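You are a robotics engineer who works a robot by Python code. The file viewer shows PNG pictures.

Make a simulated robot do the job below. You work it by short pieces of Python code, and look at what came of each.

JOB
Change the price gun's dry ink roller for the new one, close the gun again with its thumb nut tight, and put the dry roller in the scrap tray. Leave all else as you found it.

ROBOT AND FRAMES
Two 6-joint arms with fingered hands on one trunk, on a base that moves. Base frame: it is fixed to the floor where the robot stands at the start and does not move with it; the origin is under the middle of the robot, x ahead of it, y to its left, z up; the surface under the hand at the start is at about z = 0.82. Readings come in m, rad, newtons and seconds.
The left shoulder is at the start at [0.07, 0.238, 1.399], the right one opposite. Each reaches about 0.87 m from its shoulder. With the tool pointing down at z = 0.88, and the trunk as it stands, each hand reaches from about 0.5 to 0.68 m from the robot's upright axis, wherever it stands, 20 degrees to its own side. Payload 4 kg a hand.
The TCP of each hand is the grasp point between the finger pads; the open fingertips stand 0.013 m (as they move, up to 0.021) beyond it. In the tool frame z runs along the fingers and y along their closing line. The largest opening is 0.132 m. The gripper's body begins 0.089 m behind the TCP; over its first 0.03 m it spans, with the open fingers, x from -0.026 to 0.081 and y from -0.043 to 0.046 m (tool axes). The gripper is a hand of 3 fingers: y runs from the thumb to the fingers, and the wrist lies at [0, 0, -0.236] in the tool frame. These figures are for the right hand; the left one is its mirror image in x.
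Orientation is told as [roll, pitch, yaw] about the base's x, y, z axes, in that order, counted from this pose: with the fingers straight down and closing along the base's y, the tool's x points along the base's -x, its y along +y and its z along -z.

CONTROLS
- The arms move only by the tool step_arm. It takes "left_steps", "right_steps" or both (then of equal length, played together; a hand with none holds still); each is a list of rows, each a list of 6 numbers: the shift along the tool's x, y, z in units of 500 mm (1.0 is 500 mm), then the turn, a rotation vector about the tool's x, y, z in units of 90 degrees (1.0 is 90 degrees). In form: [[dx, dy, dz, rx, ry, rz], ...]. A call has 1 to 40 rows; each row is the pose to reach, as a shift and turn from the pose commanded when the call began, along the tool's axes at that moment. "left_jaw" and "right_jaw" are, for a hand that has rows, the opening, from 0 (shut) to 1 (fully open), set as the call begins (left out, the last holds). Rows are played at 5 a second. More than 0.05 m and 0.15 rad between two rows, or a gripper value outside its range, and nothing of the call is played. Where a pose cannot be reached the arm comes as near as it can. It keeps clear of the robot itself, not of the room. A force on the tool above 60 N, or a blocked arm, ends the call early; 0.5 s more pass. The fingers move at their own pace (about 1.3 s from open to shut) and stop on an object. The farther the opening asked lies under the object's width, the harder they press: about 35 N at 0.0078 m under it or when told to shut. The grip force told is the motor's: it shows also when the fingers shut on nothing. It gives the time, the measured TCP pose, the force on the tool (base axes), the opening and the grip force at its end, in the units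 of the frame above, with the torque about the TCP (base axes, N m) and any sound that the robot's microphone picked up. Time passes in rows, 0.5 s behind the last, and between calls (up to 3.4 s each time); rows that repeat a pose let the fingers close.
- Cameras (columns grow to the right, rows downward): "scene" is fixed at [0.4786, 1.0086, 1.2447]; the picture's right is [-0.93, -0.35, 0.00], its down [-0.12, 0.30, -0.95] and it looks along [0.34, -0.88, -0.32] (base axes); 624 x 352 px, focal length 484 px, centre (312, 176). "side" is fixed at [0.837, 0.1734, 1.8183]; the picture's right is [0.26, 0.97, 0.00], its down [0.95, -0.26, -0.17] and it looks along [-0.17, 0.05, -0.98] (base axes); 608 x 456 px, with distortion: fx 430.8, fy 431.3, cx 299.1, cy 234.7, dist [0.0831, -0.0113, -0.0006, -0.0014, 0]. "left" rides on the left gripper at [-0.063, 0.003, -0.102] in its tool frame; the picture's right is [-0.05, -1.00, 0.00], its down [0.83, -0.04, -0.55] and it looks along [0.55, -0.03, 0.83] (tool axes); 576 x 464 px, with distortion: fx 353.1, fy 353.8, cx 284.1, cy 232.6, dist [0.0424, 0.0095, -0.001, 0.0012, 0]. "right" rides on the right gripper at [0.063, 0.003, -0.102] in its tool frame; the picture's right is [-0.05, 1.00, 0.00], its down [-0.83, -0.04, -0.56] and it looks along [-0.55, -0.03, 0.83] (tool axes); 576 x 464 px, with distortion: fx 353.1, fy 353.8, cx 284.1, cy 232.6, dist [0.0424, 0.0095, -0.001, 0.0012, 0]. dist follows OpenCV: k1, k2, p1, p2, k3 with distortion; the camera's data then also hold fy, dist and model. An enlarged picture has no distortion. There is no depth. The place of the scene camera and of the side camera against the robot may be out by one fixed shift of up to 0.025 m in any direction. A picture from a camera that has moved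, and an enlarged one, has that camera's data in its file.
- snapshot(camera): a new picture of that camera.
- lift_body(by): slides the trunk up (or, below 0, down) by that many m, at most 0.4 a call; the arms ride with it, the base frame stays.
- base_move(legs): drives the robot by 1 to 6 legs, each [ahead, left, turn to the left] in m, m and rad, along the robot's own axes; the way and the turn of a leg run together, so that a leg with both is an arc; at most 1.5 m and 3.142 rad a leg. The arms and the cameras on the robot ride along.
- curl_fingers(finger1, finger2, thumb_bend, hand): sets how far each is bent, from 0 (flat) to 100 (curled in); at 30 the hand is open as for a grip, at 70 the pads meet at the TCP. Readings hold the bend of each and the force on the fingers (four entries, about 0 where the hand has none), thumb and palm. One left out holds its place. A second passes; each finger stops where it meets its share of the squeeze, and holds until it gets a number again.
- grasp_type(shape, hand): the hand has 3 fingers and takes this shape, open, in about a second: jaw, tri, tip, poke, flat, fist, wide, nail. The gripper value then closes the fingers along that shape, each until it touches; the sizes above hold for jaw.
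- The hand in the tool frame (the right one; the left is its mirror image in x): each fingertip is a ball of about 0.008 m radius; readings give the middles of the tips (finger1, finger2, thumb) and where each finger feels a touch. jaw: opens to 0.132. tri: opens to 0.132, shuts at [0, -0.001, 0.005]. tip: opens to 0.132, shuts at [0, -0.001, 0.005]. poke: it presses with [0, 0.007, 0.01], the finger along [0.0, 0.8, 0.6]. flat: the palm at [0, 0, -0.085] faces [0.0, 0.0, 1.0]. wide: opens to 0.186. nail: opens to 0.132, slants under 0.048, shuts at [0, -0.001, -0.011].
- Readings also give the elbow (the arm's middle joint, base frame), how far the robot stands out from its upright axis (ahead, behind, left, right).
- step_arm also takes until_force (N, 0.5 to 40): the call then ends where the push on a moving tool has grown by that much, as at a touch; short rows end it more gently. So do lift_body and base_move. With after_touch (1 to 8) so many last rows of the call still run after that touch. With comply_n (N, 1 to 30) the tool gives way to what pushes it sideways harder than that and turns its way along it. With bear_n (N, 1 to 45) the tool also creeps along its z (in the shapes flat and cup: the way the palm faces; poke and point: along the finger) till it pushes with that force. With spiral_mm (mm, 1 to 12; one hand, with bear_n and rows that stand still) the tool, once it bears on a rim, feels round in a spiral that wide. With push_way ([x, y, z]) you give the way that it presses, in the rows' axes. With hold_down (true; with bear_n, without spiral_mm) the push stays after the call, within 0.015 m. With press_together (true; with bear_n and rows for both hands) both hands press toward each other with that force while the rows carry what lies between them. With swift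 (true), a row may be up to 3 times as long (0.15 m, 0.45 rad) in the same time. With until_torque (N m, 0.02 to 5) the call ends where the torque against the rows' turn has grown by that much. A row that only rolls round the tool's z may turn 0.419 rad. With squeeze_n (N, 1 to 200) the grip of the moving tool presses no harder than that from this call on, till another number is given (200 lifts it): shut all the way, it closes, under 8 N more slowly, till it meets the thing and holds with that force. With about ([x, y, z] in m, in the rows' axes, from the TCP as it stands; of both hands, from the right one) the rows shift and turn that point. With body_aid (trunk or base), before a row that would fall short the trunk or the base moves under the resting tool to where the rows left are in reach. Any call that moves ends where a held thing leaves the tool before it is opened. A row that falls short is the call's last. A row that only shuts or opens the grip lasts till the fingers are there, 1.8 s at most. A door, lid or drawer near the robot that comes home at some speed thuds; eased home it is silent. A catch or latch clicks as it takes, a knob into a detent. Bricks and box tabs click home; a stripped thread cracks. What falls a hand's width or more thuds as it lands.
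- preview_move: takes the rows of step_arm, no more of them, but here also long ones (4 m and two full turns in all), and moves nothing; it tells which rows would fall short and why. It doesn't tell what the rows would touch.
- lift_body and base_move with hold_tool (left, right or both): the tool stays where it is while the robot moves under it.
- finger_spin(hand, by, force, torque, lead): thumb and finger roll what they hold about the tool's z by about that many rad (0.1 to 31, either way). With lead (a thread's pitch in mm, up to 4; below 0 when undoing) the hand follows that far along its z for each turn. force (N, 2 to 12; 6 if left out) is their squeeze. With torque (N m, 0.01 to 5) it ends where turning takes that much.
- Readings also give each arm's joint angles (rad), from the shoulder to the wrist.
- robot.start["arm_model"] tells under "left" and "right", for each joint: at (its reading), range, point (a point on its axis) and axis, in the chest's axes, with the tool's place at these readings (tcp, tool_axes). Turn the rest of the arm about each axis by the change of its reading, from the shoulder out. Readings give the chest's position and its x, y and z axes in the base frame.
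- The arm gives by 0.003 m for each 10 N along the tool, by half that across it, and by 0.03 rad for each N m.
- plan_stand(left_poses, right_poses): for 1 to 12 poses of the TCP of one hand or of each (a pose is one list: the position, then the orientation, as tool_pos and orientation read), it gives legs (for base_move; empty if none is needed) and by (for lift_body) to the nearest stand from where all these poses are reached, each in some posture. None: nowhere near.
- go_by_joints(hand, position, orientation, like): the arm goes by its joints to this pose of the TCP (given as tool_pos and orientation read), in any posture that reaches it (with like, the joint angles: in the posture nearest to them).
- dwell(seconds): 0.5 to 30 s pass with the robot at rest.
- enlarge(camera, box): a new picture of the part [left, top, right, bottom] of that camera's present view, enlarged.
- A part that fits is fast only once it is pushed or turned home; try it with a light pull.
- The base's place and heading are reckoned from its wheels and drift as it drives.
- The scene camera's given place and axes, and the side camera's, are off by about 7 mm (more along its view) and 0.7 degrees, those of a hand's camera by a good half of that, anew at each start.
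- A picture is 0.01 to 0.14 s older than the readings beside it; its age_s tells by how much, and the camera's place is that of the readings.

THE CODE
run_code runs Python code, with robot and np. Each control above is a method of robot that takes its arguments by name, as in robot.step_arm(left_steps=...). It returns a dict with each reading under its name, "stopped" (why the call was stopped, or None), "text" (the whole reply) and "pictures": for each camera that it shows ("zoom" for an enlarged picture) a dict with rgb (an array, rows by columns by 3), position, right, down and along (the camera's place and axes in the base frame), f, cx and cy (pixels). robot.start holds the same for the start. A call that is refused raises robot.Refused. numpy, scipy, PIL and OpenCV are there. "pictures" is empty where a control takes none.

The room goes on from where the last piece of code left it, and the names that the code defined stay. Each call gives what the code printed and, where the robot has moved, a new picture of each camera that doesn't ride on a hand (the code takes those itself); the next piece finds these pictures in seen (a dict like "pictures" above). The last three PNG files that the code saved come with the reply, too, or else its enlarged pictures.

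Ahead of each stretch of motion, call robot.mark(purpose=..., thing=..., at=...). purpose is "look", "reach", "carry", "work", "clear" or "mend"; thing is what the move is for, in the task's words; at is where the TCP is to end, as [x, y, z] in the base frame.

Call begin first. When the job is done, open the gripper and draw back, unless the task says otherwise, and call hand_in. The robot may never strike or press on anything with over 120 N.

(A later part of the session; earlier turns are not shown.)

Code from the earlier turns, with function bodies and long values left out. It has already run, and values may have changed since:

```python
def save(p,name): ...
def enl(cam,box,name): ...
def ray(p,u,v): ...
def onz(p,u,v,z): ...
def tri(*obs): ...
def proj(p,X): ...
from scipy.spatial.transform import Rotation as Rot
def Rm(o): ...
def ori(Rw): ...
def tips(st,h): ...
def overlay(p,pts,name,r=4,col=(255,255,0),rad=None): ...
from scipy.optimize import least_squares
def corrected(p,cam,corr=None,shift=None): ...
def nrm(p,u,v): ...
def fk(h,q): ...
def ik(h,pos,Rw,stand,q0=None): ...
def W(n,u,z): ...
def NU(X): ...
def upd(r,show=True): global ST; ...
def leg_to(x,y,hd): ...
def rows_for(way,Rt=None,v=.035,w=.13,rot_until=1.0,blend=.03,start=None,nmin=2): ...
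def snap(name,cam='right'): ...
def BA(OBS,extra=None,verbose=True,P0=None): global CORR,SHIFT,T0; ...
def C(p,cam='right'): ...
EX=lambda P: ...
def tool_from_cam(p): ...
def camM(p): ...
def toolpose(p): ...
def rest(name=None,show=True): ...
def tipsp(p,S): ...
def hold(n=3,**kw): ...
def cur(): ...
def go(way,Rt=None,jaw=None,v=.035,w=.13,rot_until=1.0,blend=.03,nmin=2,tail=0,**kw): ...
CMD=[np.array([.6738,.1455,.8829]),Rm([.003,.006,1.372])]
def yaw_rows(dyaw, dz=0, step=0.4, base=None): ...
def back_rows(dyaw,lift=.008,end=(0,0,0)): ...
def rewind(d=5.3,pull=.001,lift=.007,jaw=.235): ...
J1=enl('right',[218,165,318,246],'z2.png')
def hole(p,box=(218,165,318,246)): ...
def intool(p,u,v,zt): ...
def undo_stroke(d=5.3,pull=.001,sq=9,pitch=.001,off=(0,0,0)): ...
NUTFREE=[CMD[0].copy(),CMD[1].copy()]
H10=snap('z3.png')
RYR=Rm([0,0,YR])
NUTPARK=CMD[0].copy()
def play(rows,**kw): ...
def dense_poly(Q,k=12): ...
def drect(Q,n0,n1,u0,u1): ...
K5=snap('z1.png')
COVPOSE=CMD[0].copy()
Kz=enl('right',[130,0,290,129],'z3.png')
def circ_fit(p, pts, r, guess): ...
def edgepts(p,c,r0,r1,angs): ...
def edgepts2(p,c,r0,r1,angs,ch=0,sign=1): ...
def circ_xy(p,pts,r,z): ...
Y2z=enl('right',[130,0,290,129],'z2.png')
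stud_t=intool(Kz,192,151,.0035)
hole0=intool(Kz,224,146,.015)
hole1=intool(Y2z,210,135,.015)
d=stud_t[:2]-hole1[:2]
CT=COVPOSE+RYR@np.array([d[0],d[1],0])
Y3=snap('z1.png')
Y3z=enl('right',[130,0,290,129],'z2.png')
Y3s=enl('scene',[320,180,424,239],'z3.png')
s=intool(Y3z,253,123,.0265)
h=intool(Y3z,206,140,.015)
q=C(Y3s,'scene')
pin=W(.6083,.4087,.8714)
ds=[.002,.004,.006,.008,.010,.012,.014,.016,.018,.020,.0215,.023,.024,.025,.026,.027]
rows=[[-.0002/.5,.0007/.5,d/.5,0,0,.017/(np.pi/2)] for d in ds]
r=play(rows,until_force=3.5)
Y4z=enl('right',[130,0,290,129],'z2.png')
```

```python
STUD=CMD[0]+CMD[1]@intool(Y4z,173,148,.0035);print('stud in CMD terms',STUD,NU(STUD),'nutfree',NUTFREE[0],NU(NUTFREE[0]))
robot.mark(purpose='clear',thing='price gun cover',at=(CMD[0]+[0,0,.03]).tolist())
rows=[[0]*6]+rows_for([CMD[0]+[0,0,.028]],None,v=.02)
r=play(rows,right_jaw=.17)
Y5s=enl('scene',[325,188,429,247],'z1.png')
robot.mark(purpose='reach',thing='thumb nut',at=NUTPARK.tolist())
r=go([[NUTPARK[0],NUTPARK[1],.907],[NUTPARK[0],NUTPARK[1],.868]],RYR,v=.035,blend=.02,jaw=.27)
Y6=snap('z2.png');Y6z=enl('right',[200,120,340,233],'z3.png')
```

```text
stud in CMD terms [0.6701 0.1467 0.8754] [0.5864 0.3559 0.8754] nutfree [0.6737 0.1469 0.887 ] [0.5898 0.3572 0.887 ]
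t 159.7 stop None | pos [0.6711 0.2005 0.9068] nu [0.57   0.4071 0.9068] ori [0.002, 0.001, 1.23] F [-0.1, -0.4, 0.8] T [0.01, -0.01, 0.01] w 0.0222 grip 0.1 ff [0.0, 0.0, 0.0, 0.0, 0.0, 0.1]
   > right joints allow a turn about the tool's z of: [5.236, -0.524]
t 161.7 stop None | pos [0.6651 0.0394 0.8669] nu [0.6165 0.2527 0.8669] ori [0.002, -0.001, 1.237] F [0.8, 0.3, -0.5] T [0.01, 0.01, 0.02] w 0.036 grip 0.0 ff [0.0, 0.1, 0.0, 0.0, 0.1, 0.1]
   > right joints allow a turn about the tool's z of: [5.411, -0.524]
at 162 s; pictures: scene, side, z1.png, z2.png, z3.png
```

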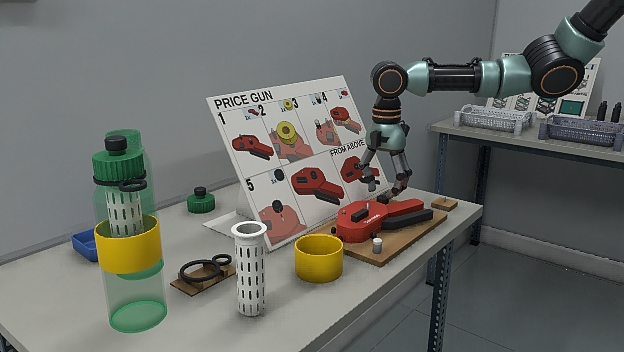

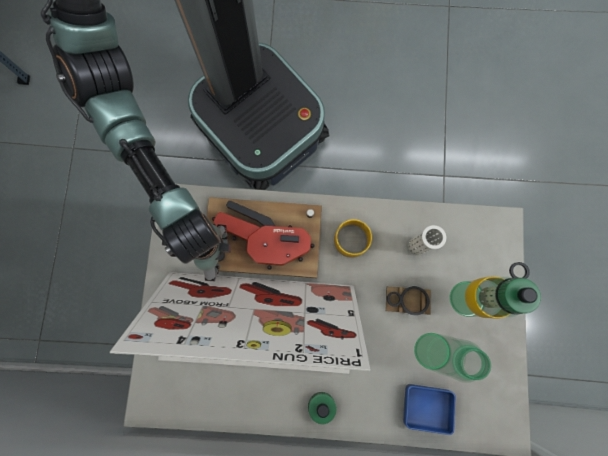

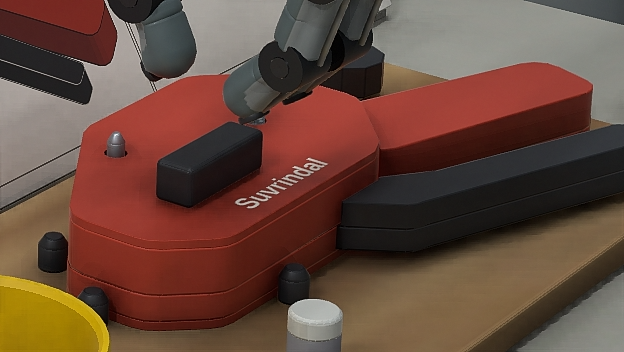

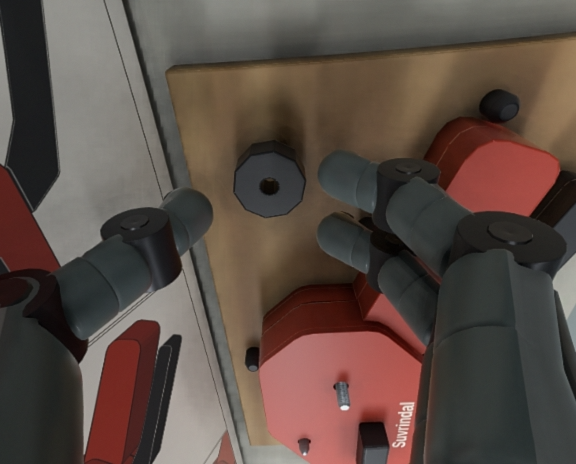

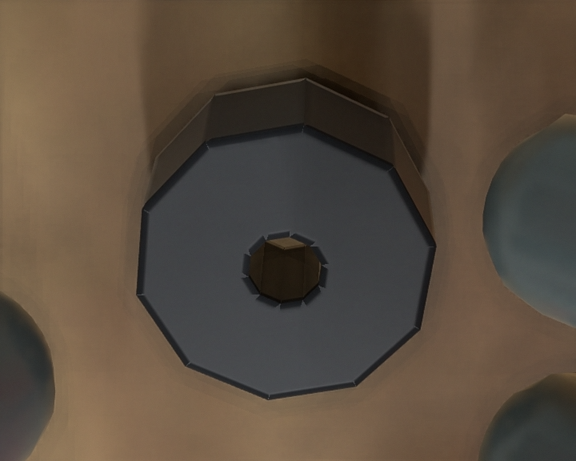

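```python
vJ=[(318,66),(448,142),(499,263),(461,380),(354,454),(98,403),(33,292),(57,169),(164,76)]
vY=[(303,124),(393,165),(436,244),(420,329),(356,386),(269,399),(186,365),(138,294),(143,209),(206,143)]
for r_ in(.0138,.014,.0142): print(r_,circ_fit(J1,vJ,r_,[0,0,0]),circ_fit(Y6z,vY,r_,[0,0,.02]))
t=circ_fit(Y6z,vY,.014,[0,0,.02])[0]
tgt=CMD[0]+RYR@np.array([t[0]-.0005,t[1]-.0005,0]);tgt[2]=.8488;print(tgt-NUTPARK)
r=go([tgt],RYR,v=.01)
r=hold(1,right_jaw=0,squeeze_n=12)
print(r['right_fingertips'])
Y7z=enl('right',[208,160,328,257],'z1.png')
```

```text
0.0138 (array([ 0.0006, -0.0003,  0.0009]), np.float64(0.0001740284404781675)) (array([0.0022, 0.0012, 0.0176]), np.float64(9.772376738596301e-05))
0.014 (array([-0.0003, -0.0004,  0.0024]), np.float64(0.00017654983149389784)) (array([0.0014, 0.0011, 0.0193]), np.float64(9.914005422945182e-05))
0.0142 (array([-0.0012, -0.0005,  0.0039]), np.float64(0.0001790729045336309)) (array([0.0005, 0.001 , 0.021 ]), np.float64(0.00010055634113327605))
[-0.0009 -0.0006 -0.0004]
t 162.7 stop None | pos [0.6643 0.037  0.849 ] nu [0.6165 0.2502 0.849 ] ori [0.002, -0.001, 1.237] F [0.4, -0.4, 0.3] T [-0.02, 0.01, 0.01] w 0.036 grip 0.0 ff [0.0, 0.0, 0.1, 0.0, 0.0, 0.0]
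   > right joints allow a turn about the tool's z of: [5.411, -0.349]
t 164.9 stop None | pos [0.6643 0.0377 0.8483] nu [0.6163 0.2508 0.8483] ori [0.002, -0.001, 1.237] F [0.1, -0.1, 1.9] T [0.02, 0.02, -0.03] w 0.0188 grip 10.7 ff [4.7, 4.4, 0.1, 0.0, 9.2, 0.0]
   > right joints allow a turn about the tool's z of: [5.411, -0.349]
[[0.0121, 0.0164, 0.0058], [-0.0107, 0.0187, 0.0049], [-0.0002, -0.0166, 0.0035]]
at 165 s; pictures: scene, side, z1.png
```

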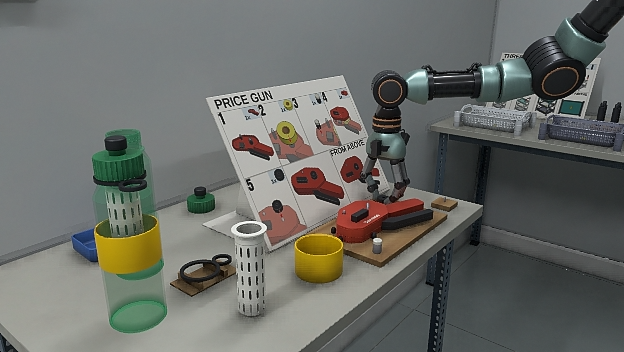

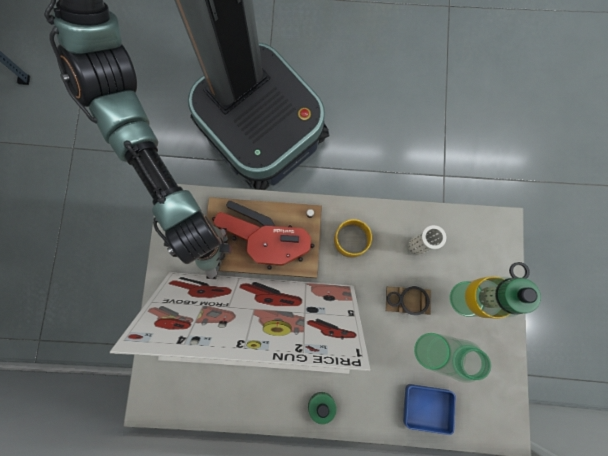

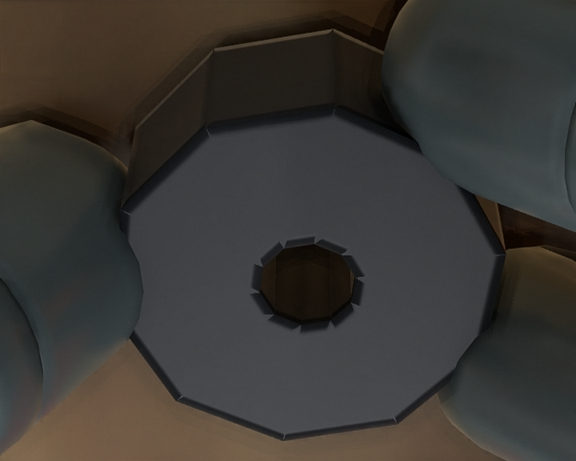

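```python
def tool2pix(p,X):
    a,b=toolpose(p);return proj(C(p),a+b@np.array(X))
def nut_fit(p,top,bot,r=.014,x0=None,hfix=None):
    # top/bot: dict vertex index -> pixel ; index grows clockwise in the picture
    def model(x,k,dz):
        a=x[5]+k*np.pi/5;return x[:3]+Rot.from_rotvec([x[3],x[4],0]).apply([r*np.cos(a),r*np.sin(a),dz])
    def f(x):
        h=x[6] if hfix is None else hfix
        return np.concatenate([tool2pix(p,model(x,k,0))-np.array(v) for k,v in top.items()]+[tool2pix(p,model(x,k,h))-np.array(v) for k,v in bot.items()]+[[(x[6]-.012)*10]])
    so=least_squares(f,[0,0,.005,0,0,0,.012] if x0 is None else x0,x_scale=[1e-3]*3+[.03]*3+[1e-3]);return so.x,np.abs(so.fun).max()
xY=nut_fit(Y6z,dict(enumerate(vY)),{0:(306,79),1:(388,117),9:(215,95),8:(156,158)},x0=[0,0,.02,0,0,0,.012]);print(xY)
print(nut_fit(Y7z,{0:(335,105),2:(503,254),4:(397,423),5:(284,440),6:(180,399),8:(123,211),9:(207,127)},{0:(333,30),9:(214,49),8:(135,128)},hfix=xY[0][6]))
```

```text
(array([ 0.0012,  0.001 ,  0.0197,  0.0026, -0.0147,  0.1845,  0.012 ]), np.float64(1.1719885997522397))
(array([-0.0015,  0.0024,  0.0002,  0.0245,  0.0098,  0.1959,  0.012 ]), np.float64(2.6191394953211784))
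at 165 s; pictures: none, as the robot has not moved
```

```python
RN=Rm([0,0,1.45])
SP=np.array([.6722,.1468,.903])-RN@np.array([-.001,.0018,0])
robot.mark(purpose='carry',thing='thumb nut',at=[SP[0],SP[1],.886])
r=go([[CMD[0][0],CMD[0][1],.912],[SP[0],SP[1],.912],SP],RN,v=.028,blend=.015)
print(r['right_fingertips'])
Z1=snap('z1.png');Z1z=enl('right',[198,125,348,246],'z2.png');Z1s=enl('scene',[340,183,392,212],'z3.png')
```

```text
t 167.2 stop None | pos [0.6757 0.145  0.9024] nu [0.5923 0.3561 0.9024] ori [-0.003, -0.001, 1.448] F [0.6, 0.7, 0.4] T [0.0, -0.03, -0.01] w 0.0192 grip 11.9 ff [5.9, 5.5, 0.0, 0.0, 10.8, 0.0]
   > right joints allow a turn about the tool's z of: [5.585, -0.349]
[[0.0121, 0.0164, 0.0058], [-0.0118, 0.0189, 0.0053], [-0.0002, -0.0166, 0.0035]]
at 167 s; pictures: scene, side, z1.png, z2.png, z3.png
```

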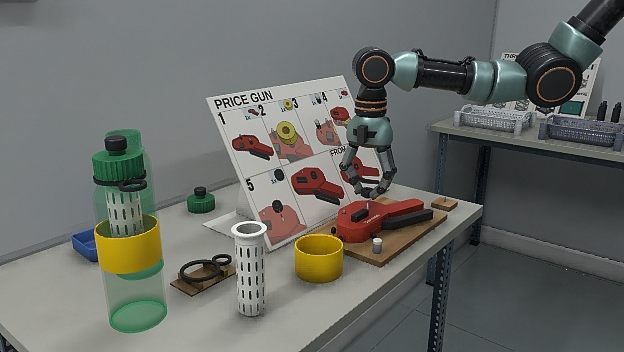

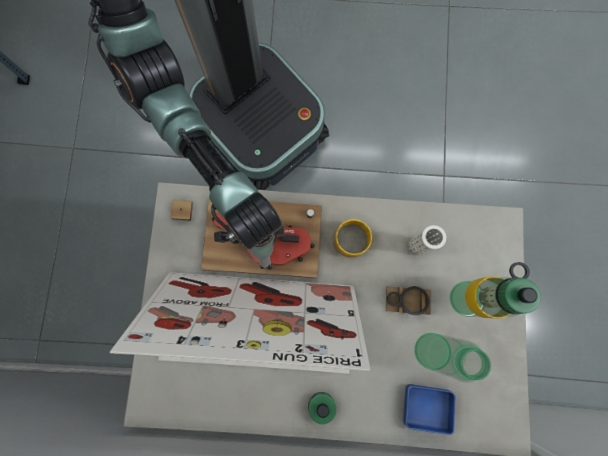

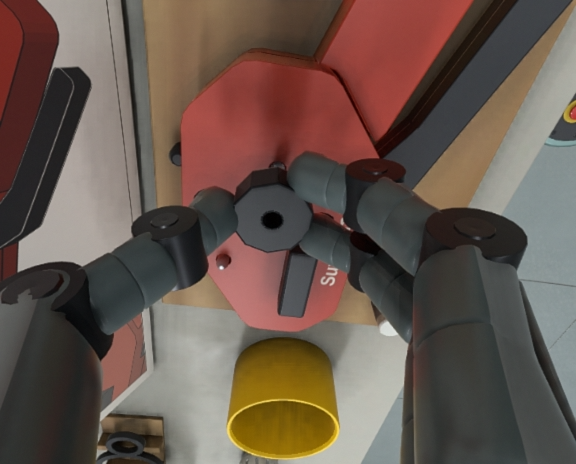

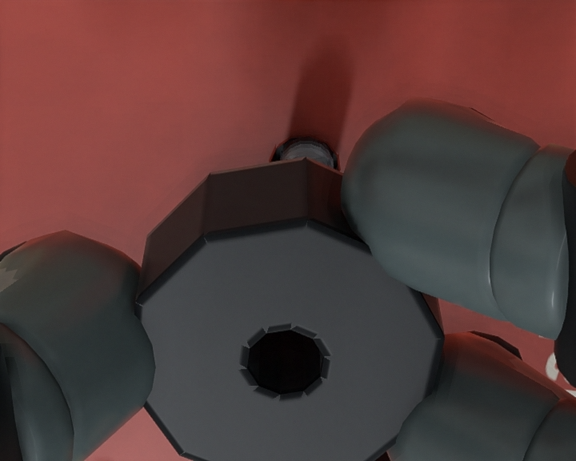

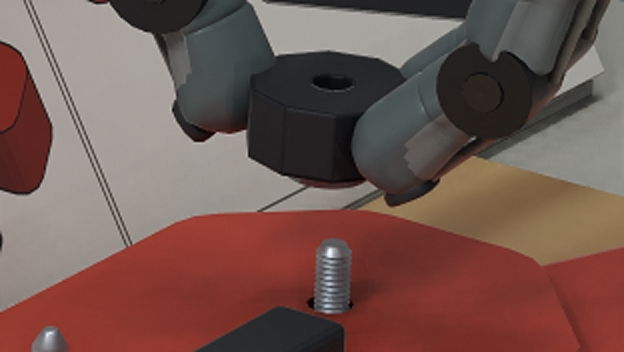

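```python
xn=nut_fit(Z1z,{0:(307,220),2:(444,335),6:(183,456),8:(137,300),9:(204,237)},{0:(305,159),9:(210,174),8:(148,236)},hfix=.012);print(xn)
print('top hole',intool(Z1z,285.5,362,.0003))
nb=xn[0][:3]+Rot.from_rotvec([xn[0][3],xn[0][4],0]).apply([0,0,.016]);print('nut mouth',nb)
for z in(.038,.039,.040):
    print(z,'hole',circ_xy(Z1z,[(272,159),(279,147),(290,139),(305,136),(322,140),(334,151),(339,166)],.0037,z)[0],'stud',intool(Z1z,305.5,160,z))
def via_pin(p,uv_,zt):
    a,b=toolpose(p);t=intool(p,*uv_,zt);return t-b.T@W(.0200,.0520,0)
print('via pin now',via_pin(Z1,(222.5,266),.903-.8714),' at H10',via_pin(H10,(214.5,284),.8895-.8714),'nut in H10',intool(H10,269,214.5,0))
q=C(Z1s,'scene');st=W(.5883,.3567,.8752);print([proj(q,[st[0],st[1],z]) for z in(.8752,.8865,.9027)])
```

```text
(array([-0.0017,  0.0024,  0.0004,  0.0233,  0.0092,  0.1907,  0.012 ]), np.float64(2.4689670438461917))
top hole [-0.0017  0.0024  0.0003]
nut mouth [-0.0016  0.0021  0.0164]
0.038 hole [-0.0002  0.0038] stud [0.0006 0.0039 0.038 ]
0.039 hole [-0.0007  0.0038] stud [0.0002 0.0039 0.039 ]
0.04 hole [-0.0011  0.0038] stud [-0.0003  0.0039  0.04  ]
via pin now [0.0005 0.005  0.0316]  at H10 [0.0021 0.0022 0.0187] nut in H10 [0.0008 0.0014 0.    ]
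[array([333.4498, 242.7017]), array([336.3878, 178.8733]), array([340.6394,  86.5084])]
at 167 s; pictures: none, as the robot has not moved
```

```python
off=np.array([.0006,.0016])
ds=[.002,.005,.007,.009,.0105,.012,.0135,.015,.016,.017,.018,.019,.020,.021]
rows=[[off[0]/.5,off[1]/.5,d/.5,0,0,0] for d in ds]
r=play(rows,until_force=2)
print(r['right_fingertips'])
Z2z=enl('right',[198,125,348,246],'z1.png');Z2s=enl('scene',[340,190,392,219],'z2.png');Z2=snap('z3.png')
```

```text
t 170.6 stop stopped in row 14 (right hand): the force on the tool changed by as much as was asked; the commanded pose now lies on the row's line, as far along as the tool got | pos [0.6735 0.1454 0.8818] nu [0.5901 0.3557 0.8818] ori [-0.003, -0.002, 1.447] F [0.6, -1.1, 1.3] T [-0.03, 0.06, 0.01] w 0.0189 grip 12.2 ff [5.7, 5.7, 0.0, 0.0, 11.1, 0.0]
   > right joints allow a turn about the tool's z of: [5.585, -0.349]
   > stopped in row 14 (right hand): the force on the tool changed by as much as was asked; the commanded pose now lies on the row's line, as far along as the tool got
CMD on line [0.6722 0.1452 0.882 ] miss 0.001501882061834295
[[0.0121, 0.0164, 0.0058], [-0.0118, 0.0189, 0.0053], [-0.0002, -0.0166, 0.0035]]
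at 171 s; pictures: scene, side, z1.png, z2.png, z3.png
```

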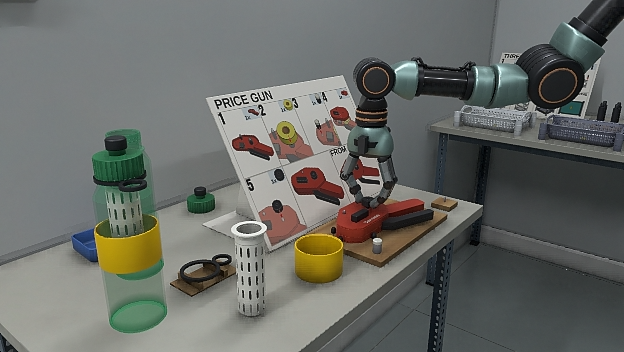

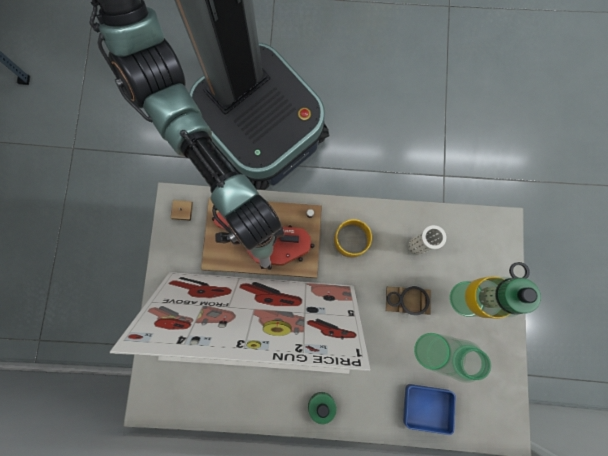

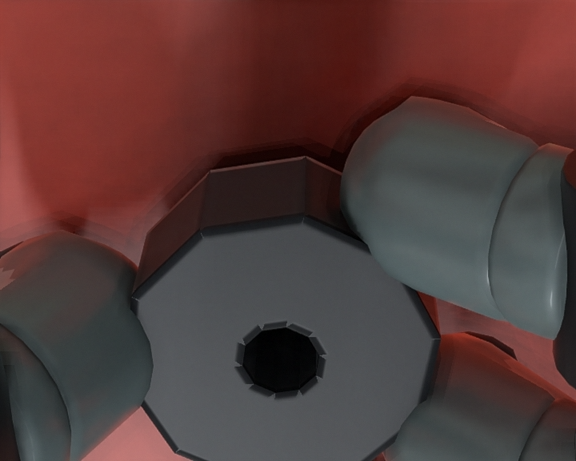

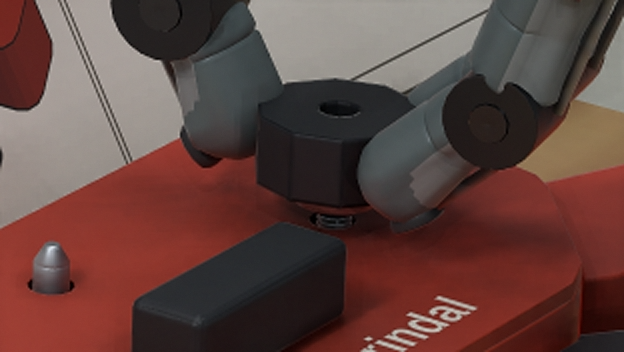

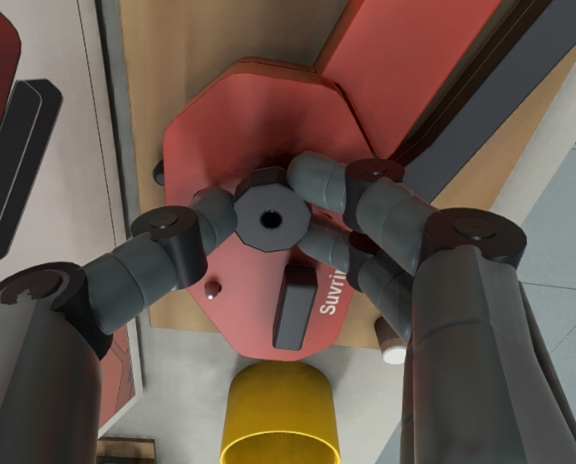

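```python
def ecc_rows(dyaw,dz,c,step=.40,base=(0,0,0)):
    rows=yaw_rows(dyaw,dz,step,base)
    for r_ in rows:
        a=r_[5]*np.pi/2;Rz=np.array([[np.cos(a),-np.sin(a)],[np.sin(a),np.cos(a)]]);s=np.array(c)-Rz@np.array(c)
        r_[0]+=float(s[0]/.5);r_[1]+=float(s[1]/.5)
    return rows
robot.mark(purpose='work',thing='thumb nut',at=CMD[0].tolist())
cN=[-.0015,.0018]
AX=CMD[0]+CMD[1]@np.array(cN+[0]);print('axis',AX)
rows=ecc_rows(-5.3,-.00085,cN);rows+=[rows[-1]]*2
try:
    r=play(rows,until_torque=.15)
except robot.Refused as e:
    print('refused',e)
print(r['right_fingertips'],r.get('right_mean force'))
Z3s=enl('scene',[340,190,392,219],'z2.png');Z3=snap('z3.png')
```

```text
axis [0.6706 0.1469 0.882 ]
t 174.1 stop None | pos [0.6728 0.1485 0.8814] nu [0.5884 0.3584 0.8814] ori [0.006, -0.001, 2.434] F [0.4, -0.4, -0.6] T [-0.02, 0.03, 0.02] w 0.0189 grip 11.8 ff [6.5, 6.3, 0.0, 0.0, 10.4, 0.1]
   > right joints allow a turn about the tool's z of: [0.349, -5.585]
[[0.0121, 0.0164, 0.0058], [-0.0118, 0.0189, 0.0053], [-0.0002, -0.0166, 0.0035]] [0.27, -0.86, -0.26]
at 174 s; pictures: scene, side, z2.png, z3.png
```

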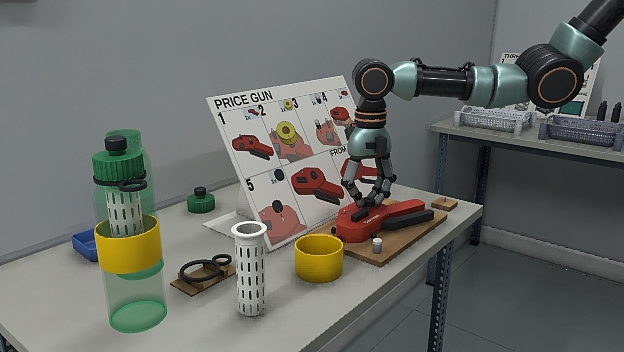

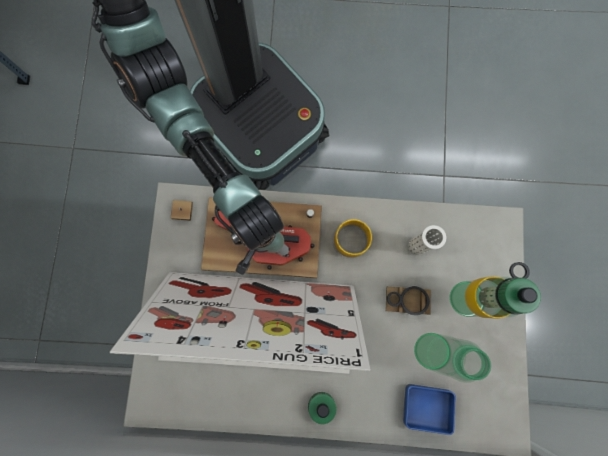

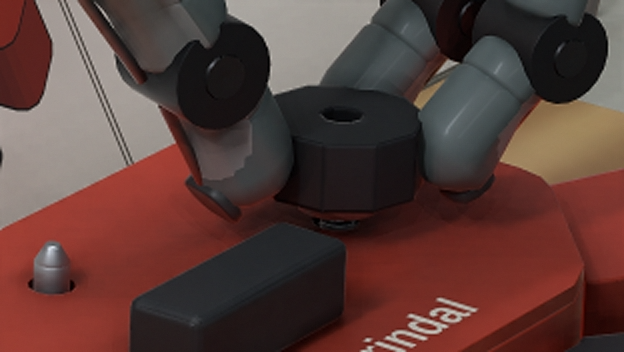

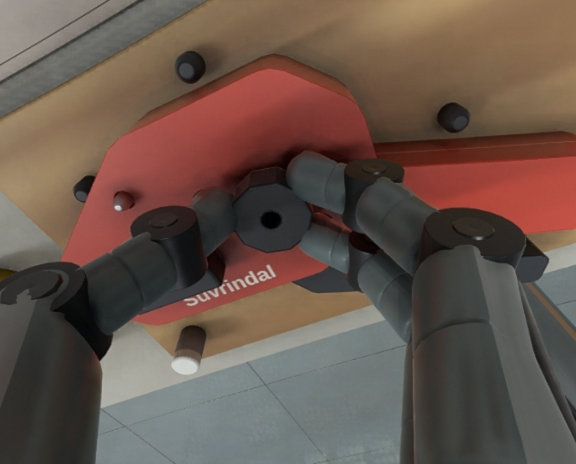

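```python
def rewind_cw(d=5.3,end=(0,0,0),lift=.009,jaw=.245):
    e=np.array(end,float)
    rows=[[0]*6,[float(e[0]/.5),float(e[1]/.5),-lift/.5,0,0,0]]+yaw_rows(d,0,base=[e[0],e[1],-lift])
    l=list(rows[-1]);l[2]=float(e[2]/.5)
    return play(rows+[l],right_jaw=jaw)
r=rewind_cw(end=(-.0013,.0016,0))
J2=enl('right',[208,160,328,257],'z1.png');Z4s=enl('scene',[340,190,392,219],'z2.png');print(CMD[0],ori(CMD[1]))
```

```text
t 179.0 stop None | pos [0.6701 0.1468 0.8822] nu [0.5864 0.3559 0.8822] ori [0.002, 0.003, 1.456] F [0.1, 0.1, -0.1] T [-0.02, 0.01, 0.01] w 0.0324 grip 0.1 ff [0.1, 0.0, 0.1, 0.1, 0.0, 0.1]
   > right joints allow a turn about the tool's z of: [5.585, -0.349]
[0.6709 0.1469 0.8811] [0.   0.   1.45]
at 179 s; pictures: scene, side, z1.png, z2.png
```

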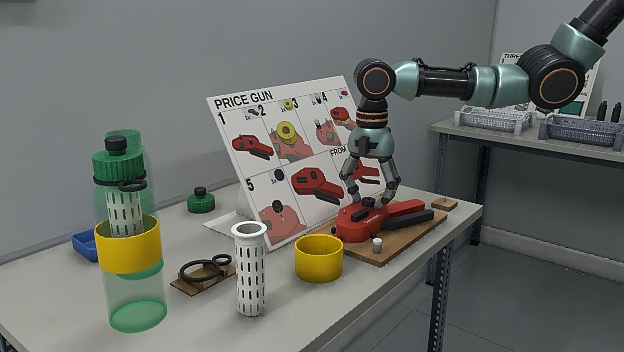

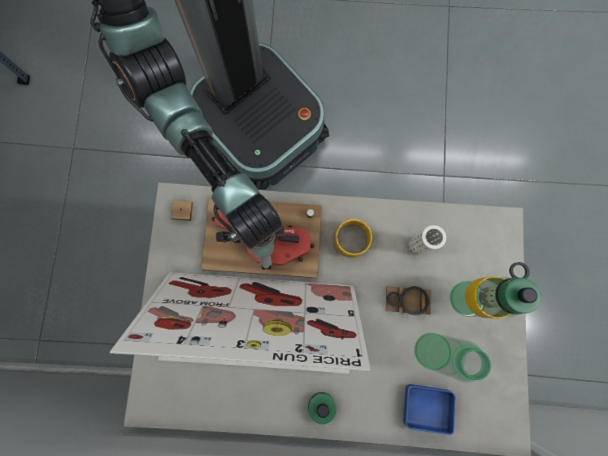

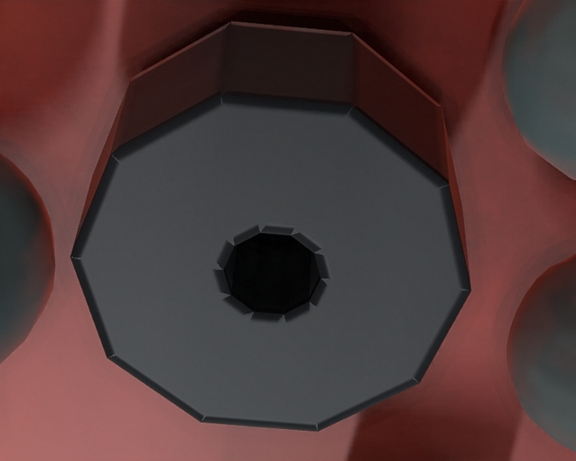

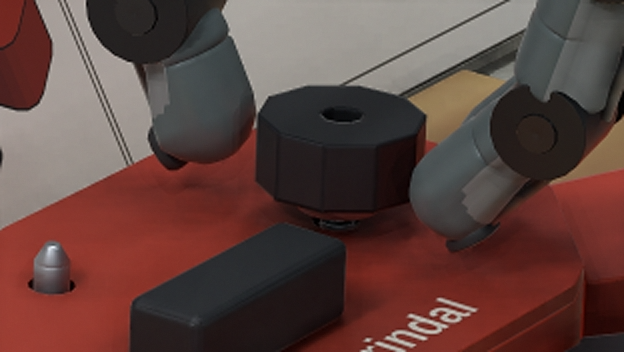

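```python
x2=nut_fit(J2,{0:(353,104),1:(449,184),2:(470,290),3:(419,383),4:(318,431),5:(202,421),6:(108,358),7:(71,258),8:(113,156),9:(221,93)},{0:(352,33),1:(440,106),9:(231,22),8:(131,77)},hfix=.012,x0=[0,0,0,0,0,.3,.012]);print(x2)
x1=nut_fit(J1,{0:(318,66),1:(448,142),2:(499,263),3:(461,380),4:(354,454),6:(98,403),7:(33,292),8:(57,169),9:(164,76)},{1:(440,52),8:(77,76)},hfix=.012,x0=[0,0,0,0,0,.3,.012]);print(x1)
J2f=snap('z1.png')
e=enl('scene',[354,195,380,210],'z2.png')
```

```text
(array([-0.0002, -0.    , -0.0003,  0.0057, -0.012 ,  0.4642,  0.012 ]), np.float64(1.874106721633808))
(array([-0.0004, -0.0004,  0.0026,  0.0067, -0.0085,  0.2941,  0.012 ]), np.float64(2.143949713192171))
at 179 s; pictures: z1.png, z2.png
```

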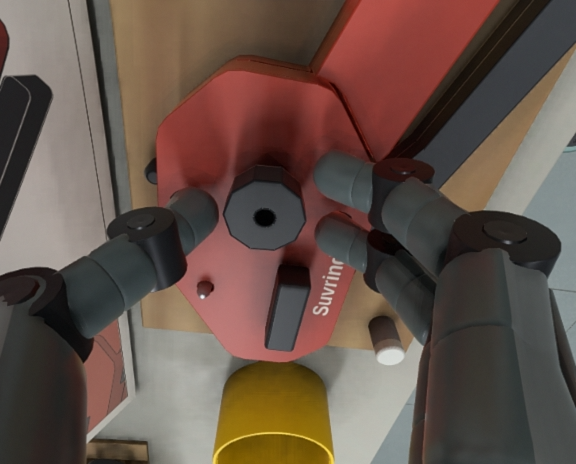

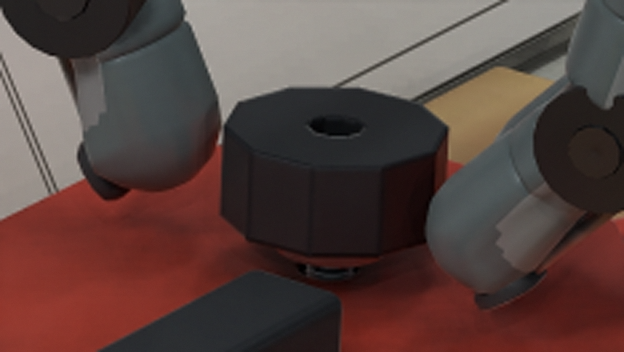

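```python
def do_stroke(d=5.3,sq=12,step=.40,tq=.12,off=(0,0,0),pitch=.001):
    b=np.array(off,float);first=[float(x) for x in np.r_[b/.5,0,0,0]]
    rows=[first]*(1 if not b.any() else 3)+yaw_rows(-d,-pitch*d/(2*np.pi),step,base=b)
    return play(rows+[rows[-1]]*2,right_jaw=0,squeeze_n=sq,until_torque=tq)
r=do_stroke()
print(r.get('right_mean force'),r['right_fingertips'],CMD[0])
Z5s=enl('scene',[340,190,392,219],'z1.png');Z5=snap('z2.png')
```

```text
t 183.6 stop None | pos [0.6723 0.1478 0.8818] nu [0.5882 0.3576 0.8818] ori [-0.001, 0.004, 2.435] F [-2.1, -0.9, -0.4] T [-0.01, 0.01, 0.04] w 0.0193 grip 11.8 ff [7.3, 4.7, 0.1, 0.0, 9.0, 0.0]
   > right joints allow a turn about the tool's z of: [0.349, -5.585]
[-1.7, -1.2, 0.02] [[0.0123, 0.0167, 0.0044], [-0.0123, 0.0147, 0.0049], [0.0003, -0.0202, 0.004]] [0.6709 0.1469 0.8803]
at 184 s; pictures: scene, side, z1.png, z2.png
```

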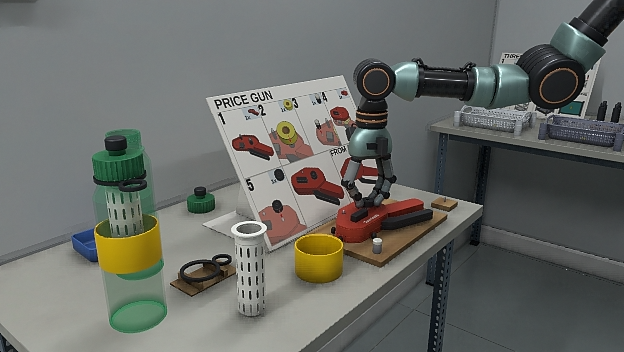

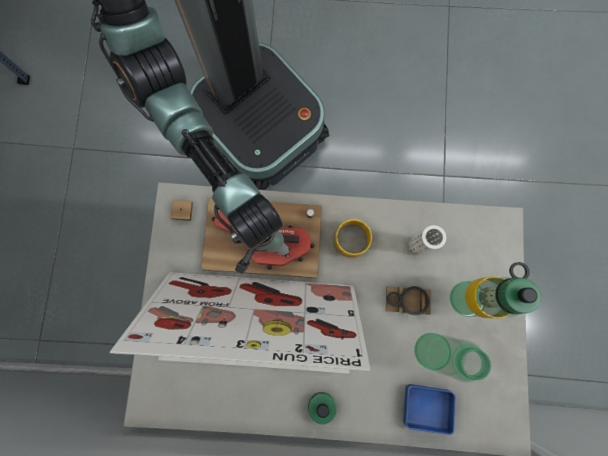

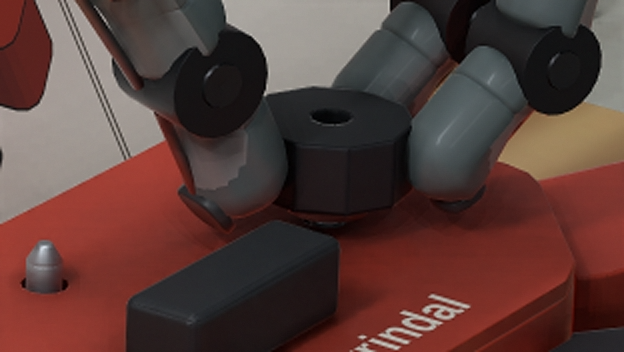

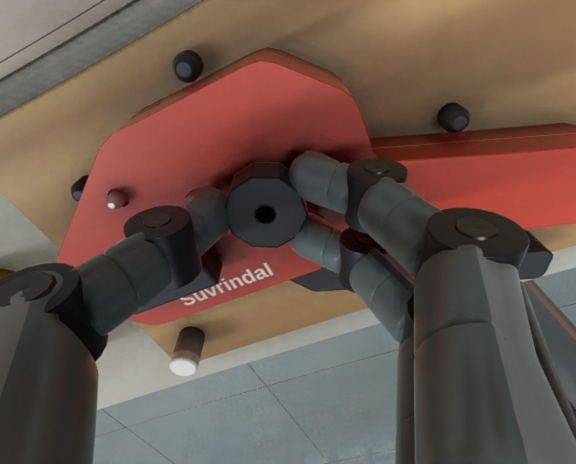

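```python
r=rewind_cw(end=(0,0,-.0004))
J3=enl('right',[208,160,328,257],'z1.png');Z6s=enl('scene',[340,190,392,219],'z2.png')
c=hole(J3);print(c,intool(J3,*c,.0003),CMD[0])
```

```text
t 188.5 stop None | pos [0.6714 0.1474 0.8818] nu [0.5875 0.3569 0.8818] ori [-0.002, 0.0, 1.452] F [0.3, 0.1, 0.5] T [0.04, 0.02, -0.02] w 0.0317 grip 0.1 ff [0.0, 0.0, 0.0, 0.1, 0.0, 0.0]
   > right joints allow a turn about the tool's z of: [5.585, -0.349]
[254.3802 252.3255] [ 0.0012 -0.0012  0.0003] [0.6709 0.1469 0.8807]
at 189 s; pictures: scene, side, z1.png, z2.png
```

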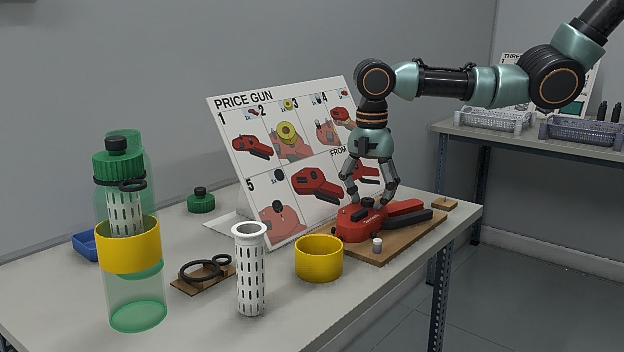

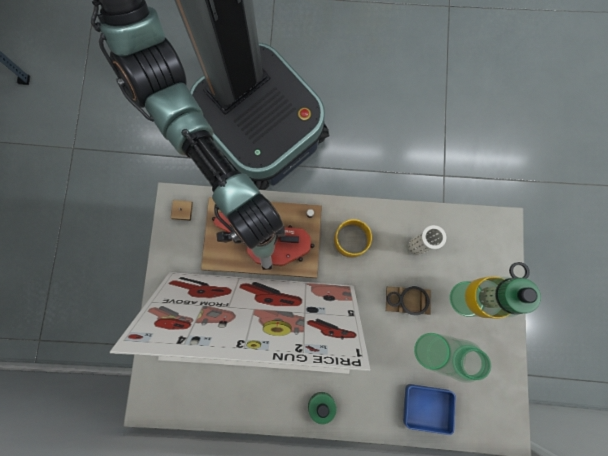

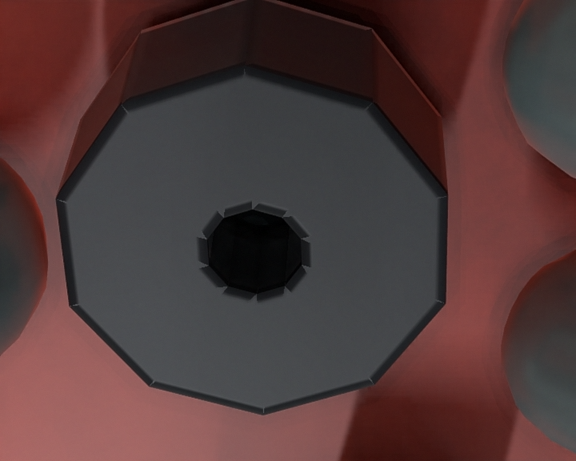

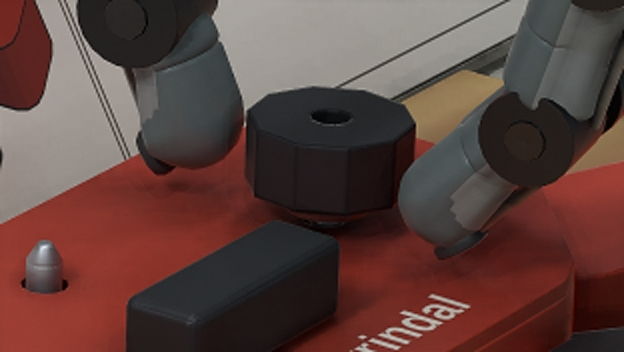

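```python
r=do_stroke(step=.24,off=(.0006,-.0011,0),tq=.12)
print(r.get('right_mean force'),r['right_fingertips'],CMD[0],ori(CMD[1]))
Z7s=enl('scene',[340,190,392,219],'z1.png');Z7=snap('z2.png')
```

```text
t 194.5 stop None | pos [0.6726 0.149  0.8802] nu [0.5881 0.3588 0.8802] ori [0.001, 0.0, 2.431] F [1.4, -0.8, -0.4] T [-0.03, 0.02, 0.03] w 0.0185 grip 9.5 ff [6.6, 4.2, 0.0, 0.1, 8.2, 0.0]
   > right joints allow a turn about the tool's z of: [0.349, -5.585]
[-0.3, -0.09, -0.11] [[0.0117, 0.0149, 0.0049], [-0.0128, 0.0164, 0.0056], [0.0005, -0.0195, 0.0045]] [0.6719 0.1462 0.8799] [0.     0.     2.4332]
at 194 s; pictures: scene, side, z1.png, z2.png
```

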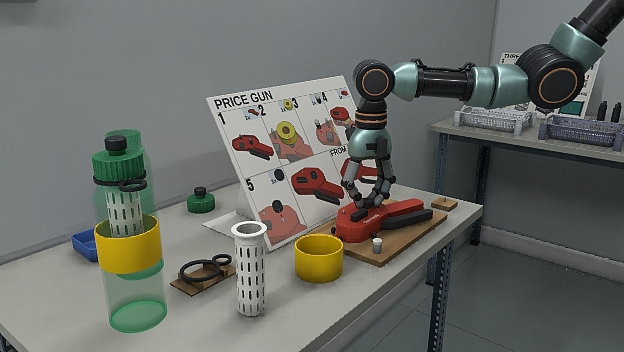

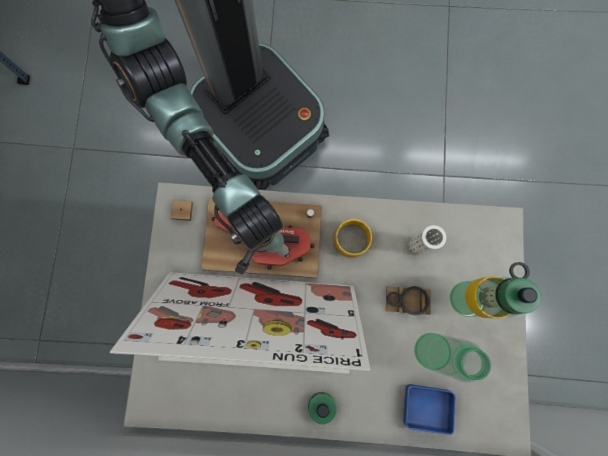

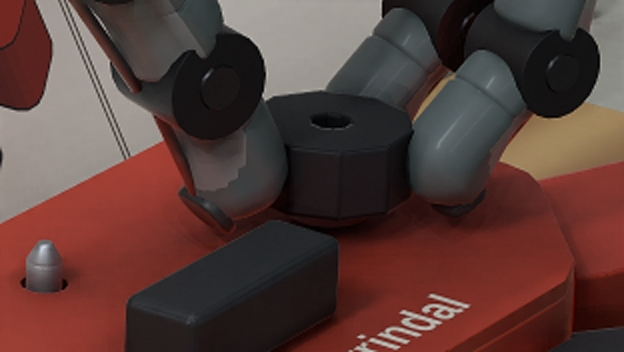

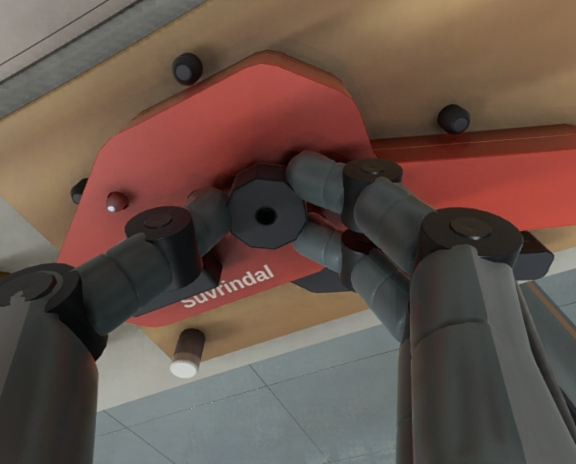

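```python
r=rewind_cw(end=(0,0,-.0005))
J4=enl('right',[208,160,328,257],'z3.png')
c=hole(J4);t=intool(J4,*c,.0003);print(c,t,CMD[0])
off=np.clip([t[0]-.0005,t[1]-.0002,0],-.002,.002)
if np.linalg.norm(off)<.0007: off=np.zeros(3)
r=do_stroke(step=.2,off=off,tq=.10,sq=18)
print(r.get('right_mean force'),r['right_fingertips'],CMD[0],ori(CMD[1]))
Z8s=enl('scene',[340,190,392,219],'z1.png');Z8=snap('z2.png')
```

```text
t 199.4 stop None | pos [0.6725 0.1456 0.8807] nu [0.5891 0.3556 0.8807] ori [0.002, 0.002, 1.457] F [-0.1, 0.3, -0.3] T [-0.03, -0.01, -0.01] w 0.0327 grip 0.1 ff [0.1, 0.0, 0.0, 0.0, 0.1, 0.1]
   > right joints allow a turn about the tool's z of: [5.585, -0.349]
[271.8914 261.9176] [ 0.0004 -0.      0.0003] [0.6719 0.1462 0.8804]
t 206.1 stop None | pos [0.6727 0.1467 0.8815] nu [0.5889 0.3567 0.8815] ori [0.0, 0.003, 2.435] F [-1.4, -1.6, 0.2] T [-0.09, 0.03, 0.04] w 0.0186 grip 17.7 ff [10.8, 8.8, 0.0, 0.0, 15.1, 0.0]
   > right joints allow a turn about the tool's z of: [0.349, -5.585]
[-1.56, -1.79, -0.32] [[0.0113, 0.0153, 0.005], [-0.0123, 0.0142, 0.0048], [-0.0002, -0.0204, 0.0035]] [0.6719 0.1462 0.8795] [0.     0.     2.4332]
at 206 s; pictures: scene, side, z3.png, z1.png, z2.png
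```

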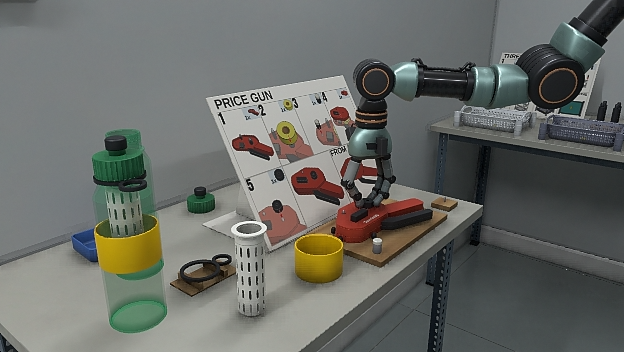

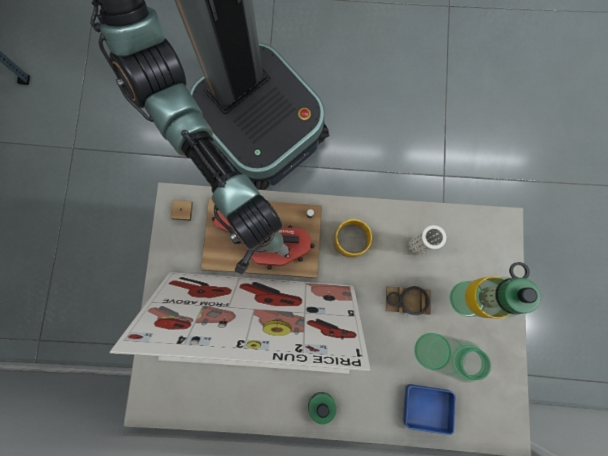

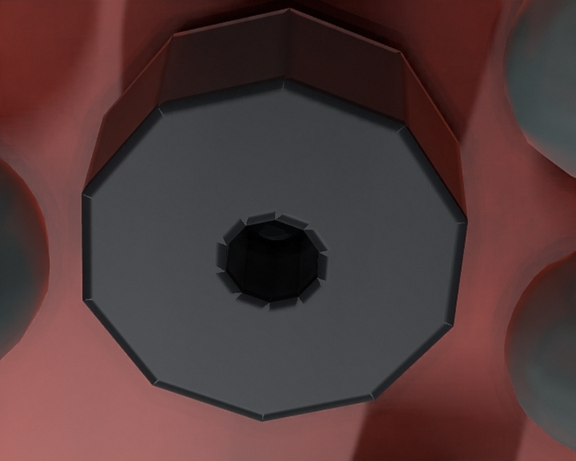

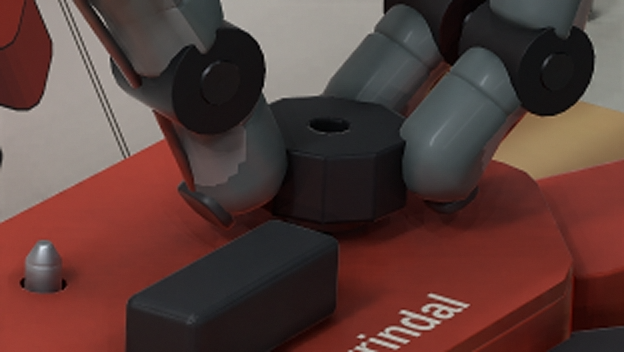

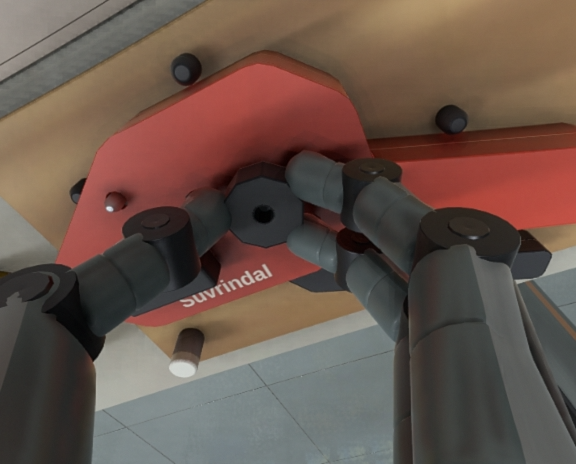

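```python
r=rewind_cw(d=2.95,end=(0,-.0006,-.0002))
J5=enl('right',[208,160,328,257],'z3.png')
c=hole(J5);t=intool(J5,*c,.0008);print(c,t,CMD[0],ori(CMD[1]))
off=np.clip([t[0]-.0003,t[1]-.0002,0],-.002,.002)
if np.linalg.norm(off)<.0006: off=np.zeros(3)
first=[float(x) for x in np.r_[off/.5,0,0,0]]
rows=[first]*(3 if off.any() else 1)+[first[:5]+[a/(np.pi/2)] for a in np.arange(.06,1.63,.06)]
r=play(rows,right_jaw=0,squeeze_n=22,until_torque=.15)
print(r['right_fingertips'],CMD[0],ori(CMD[1]))
Z9s=enl('scene',[325,175,429,234],'z1.png');Z9=snap('z2.png')
```

```text
t 209.7 stop None | pos [0.6723 0.1476 0.8814] nu [0.5882 0.3574 0.8814] ori [-0.002, -0.004, -0.9] F [0.6, 0.0, 0.6] T [0.06, -0.02, 0.01] w 0.0339 grip 0.0 ff [0.0, 0.0, 0.0, 0.1, 0.1, 0.0]
   > right joints allow a turn about the tool's z of: [3.142, -2.618]
[266.1669 287.8284] [-0.0021 -0.0007  0.0008] [0.6723 0.1466 0.8797] [ 0.   0.  -0.9]
t 216.4 stop None | pos [0.6739 0.1444 0.8805] nu [0.5908 0.3549 0.8805] ori [0.001, -0.003, -2.513] F [-0.2, -1.4, 1.1] T [-0.03, -0.01, 0.02] w 0.0199 grip 21.9 ff [11.8, 8.9, 0.1, 0.1, 17.1, 0.0]
   > right joints allow a turn about the tool's z of: [1.571, -4.189]
[[0.0126, 0.0139, 0.0052], [-0.0119, 0.0134, 0.0039], [0.001, -0.0203, 0.0027]] [0.6729 0.1445 0.8797] [ 0.    0.   -2.52]
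at 216 s; pictures: scene, side, z3.png, z1.png, z2.png
```

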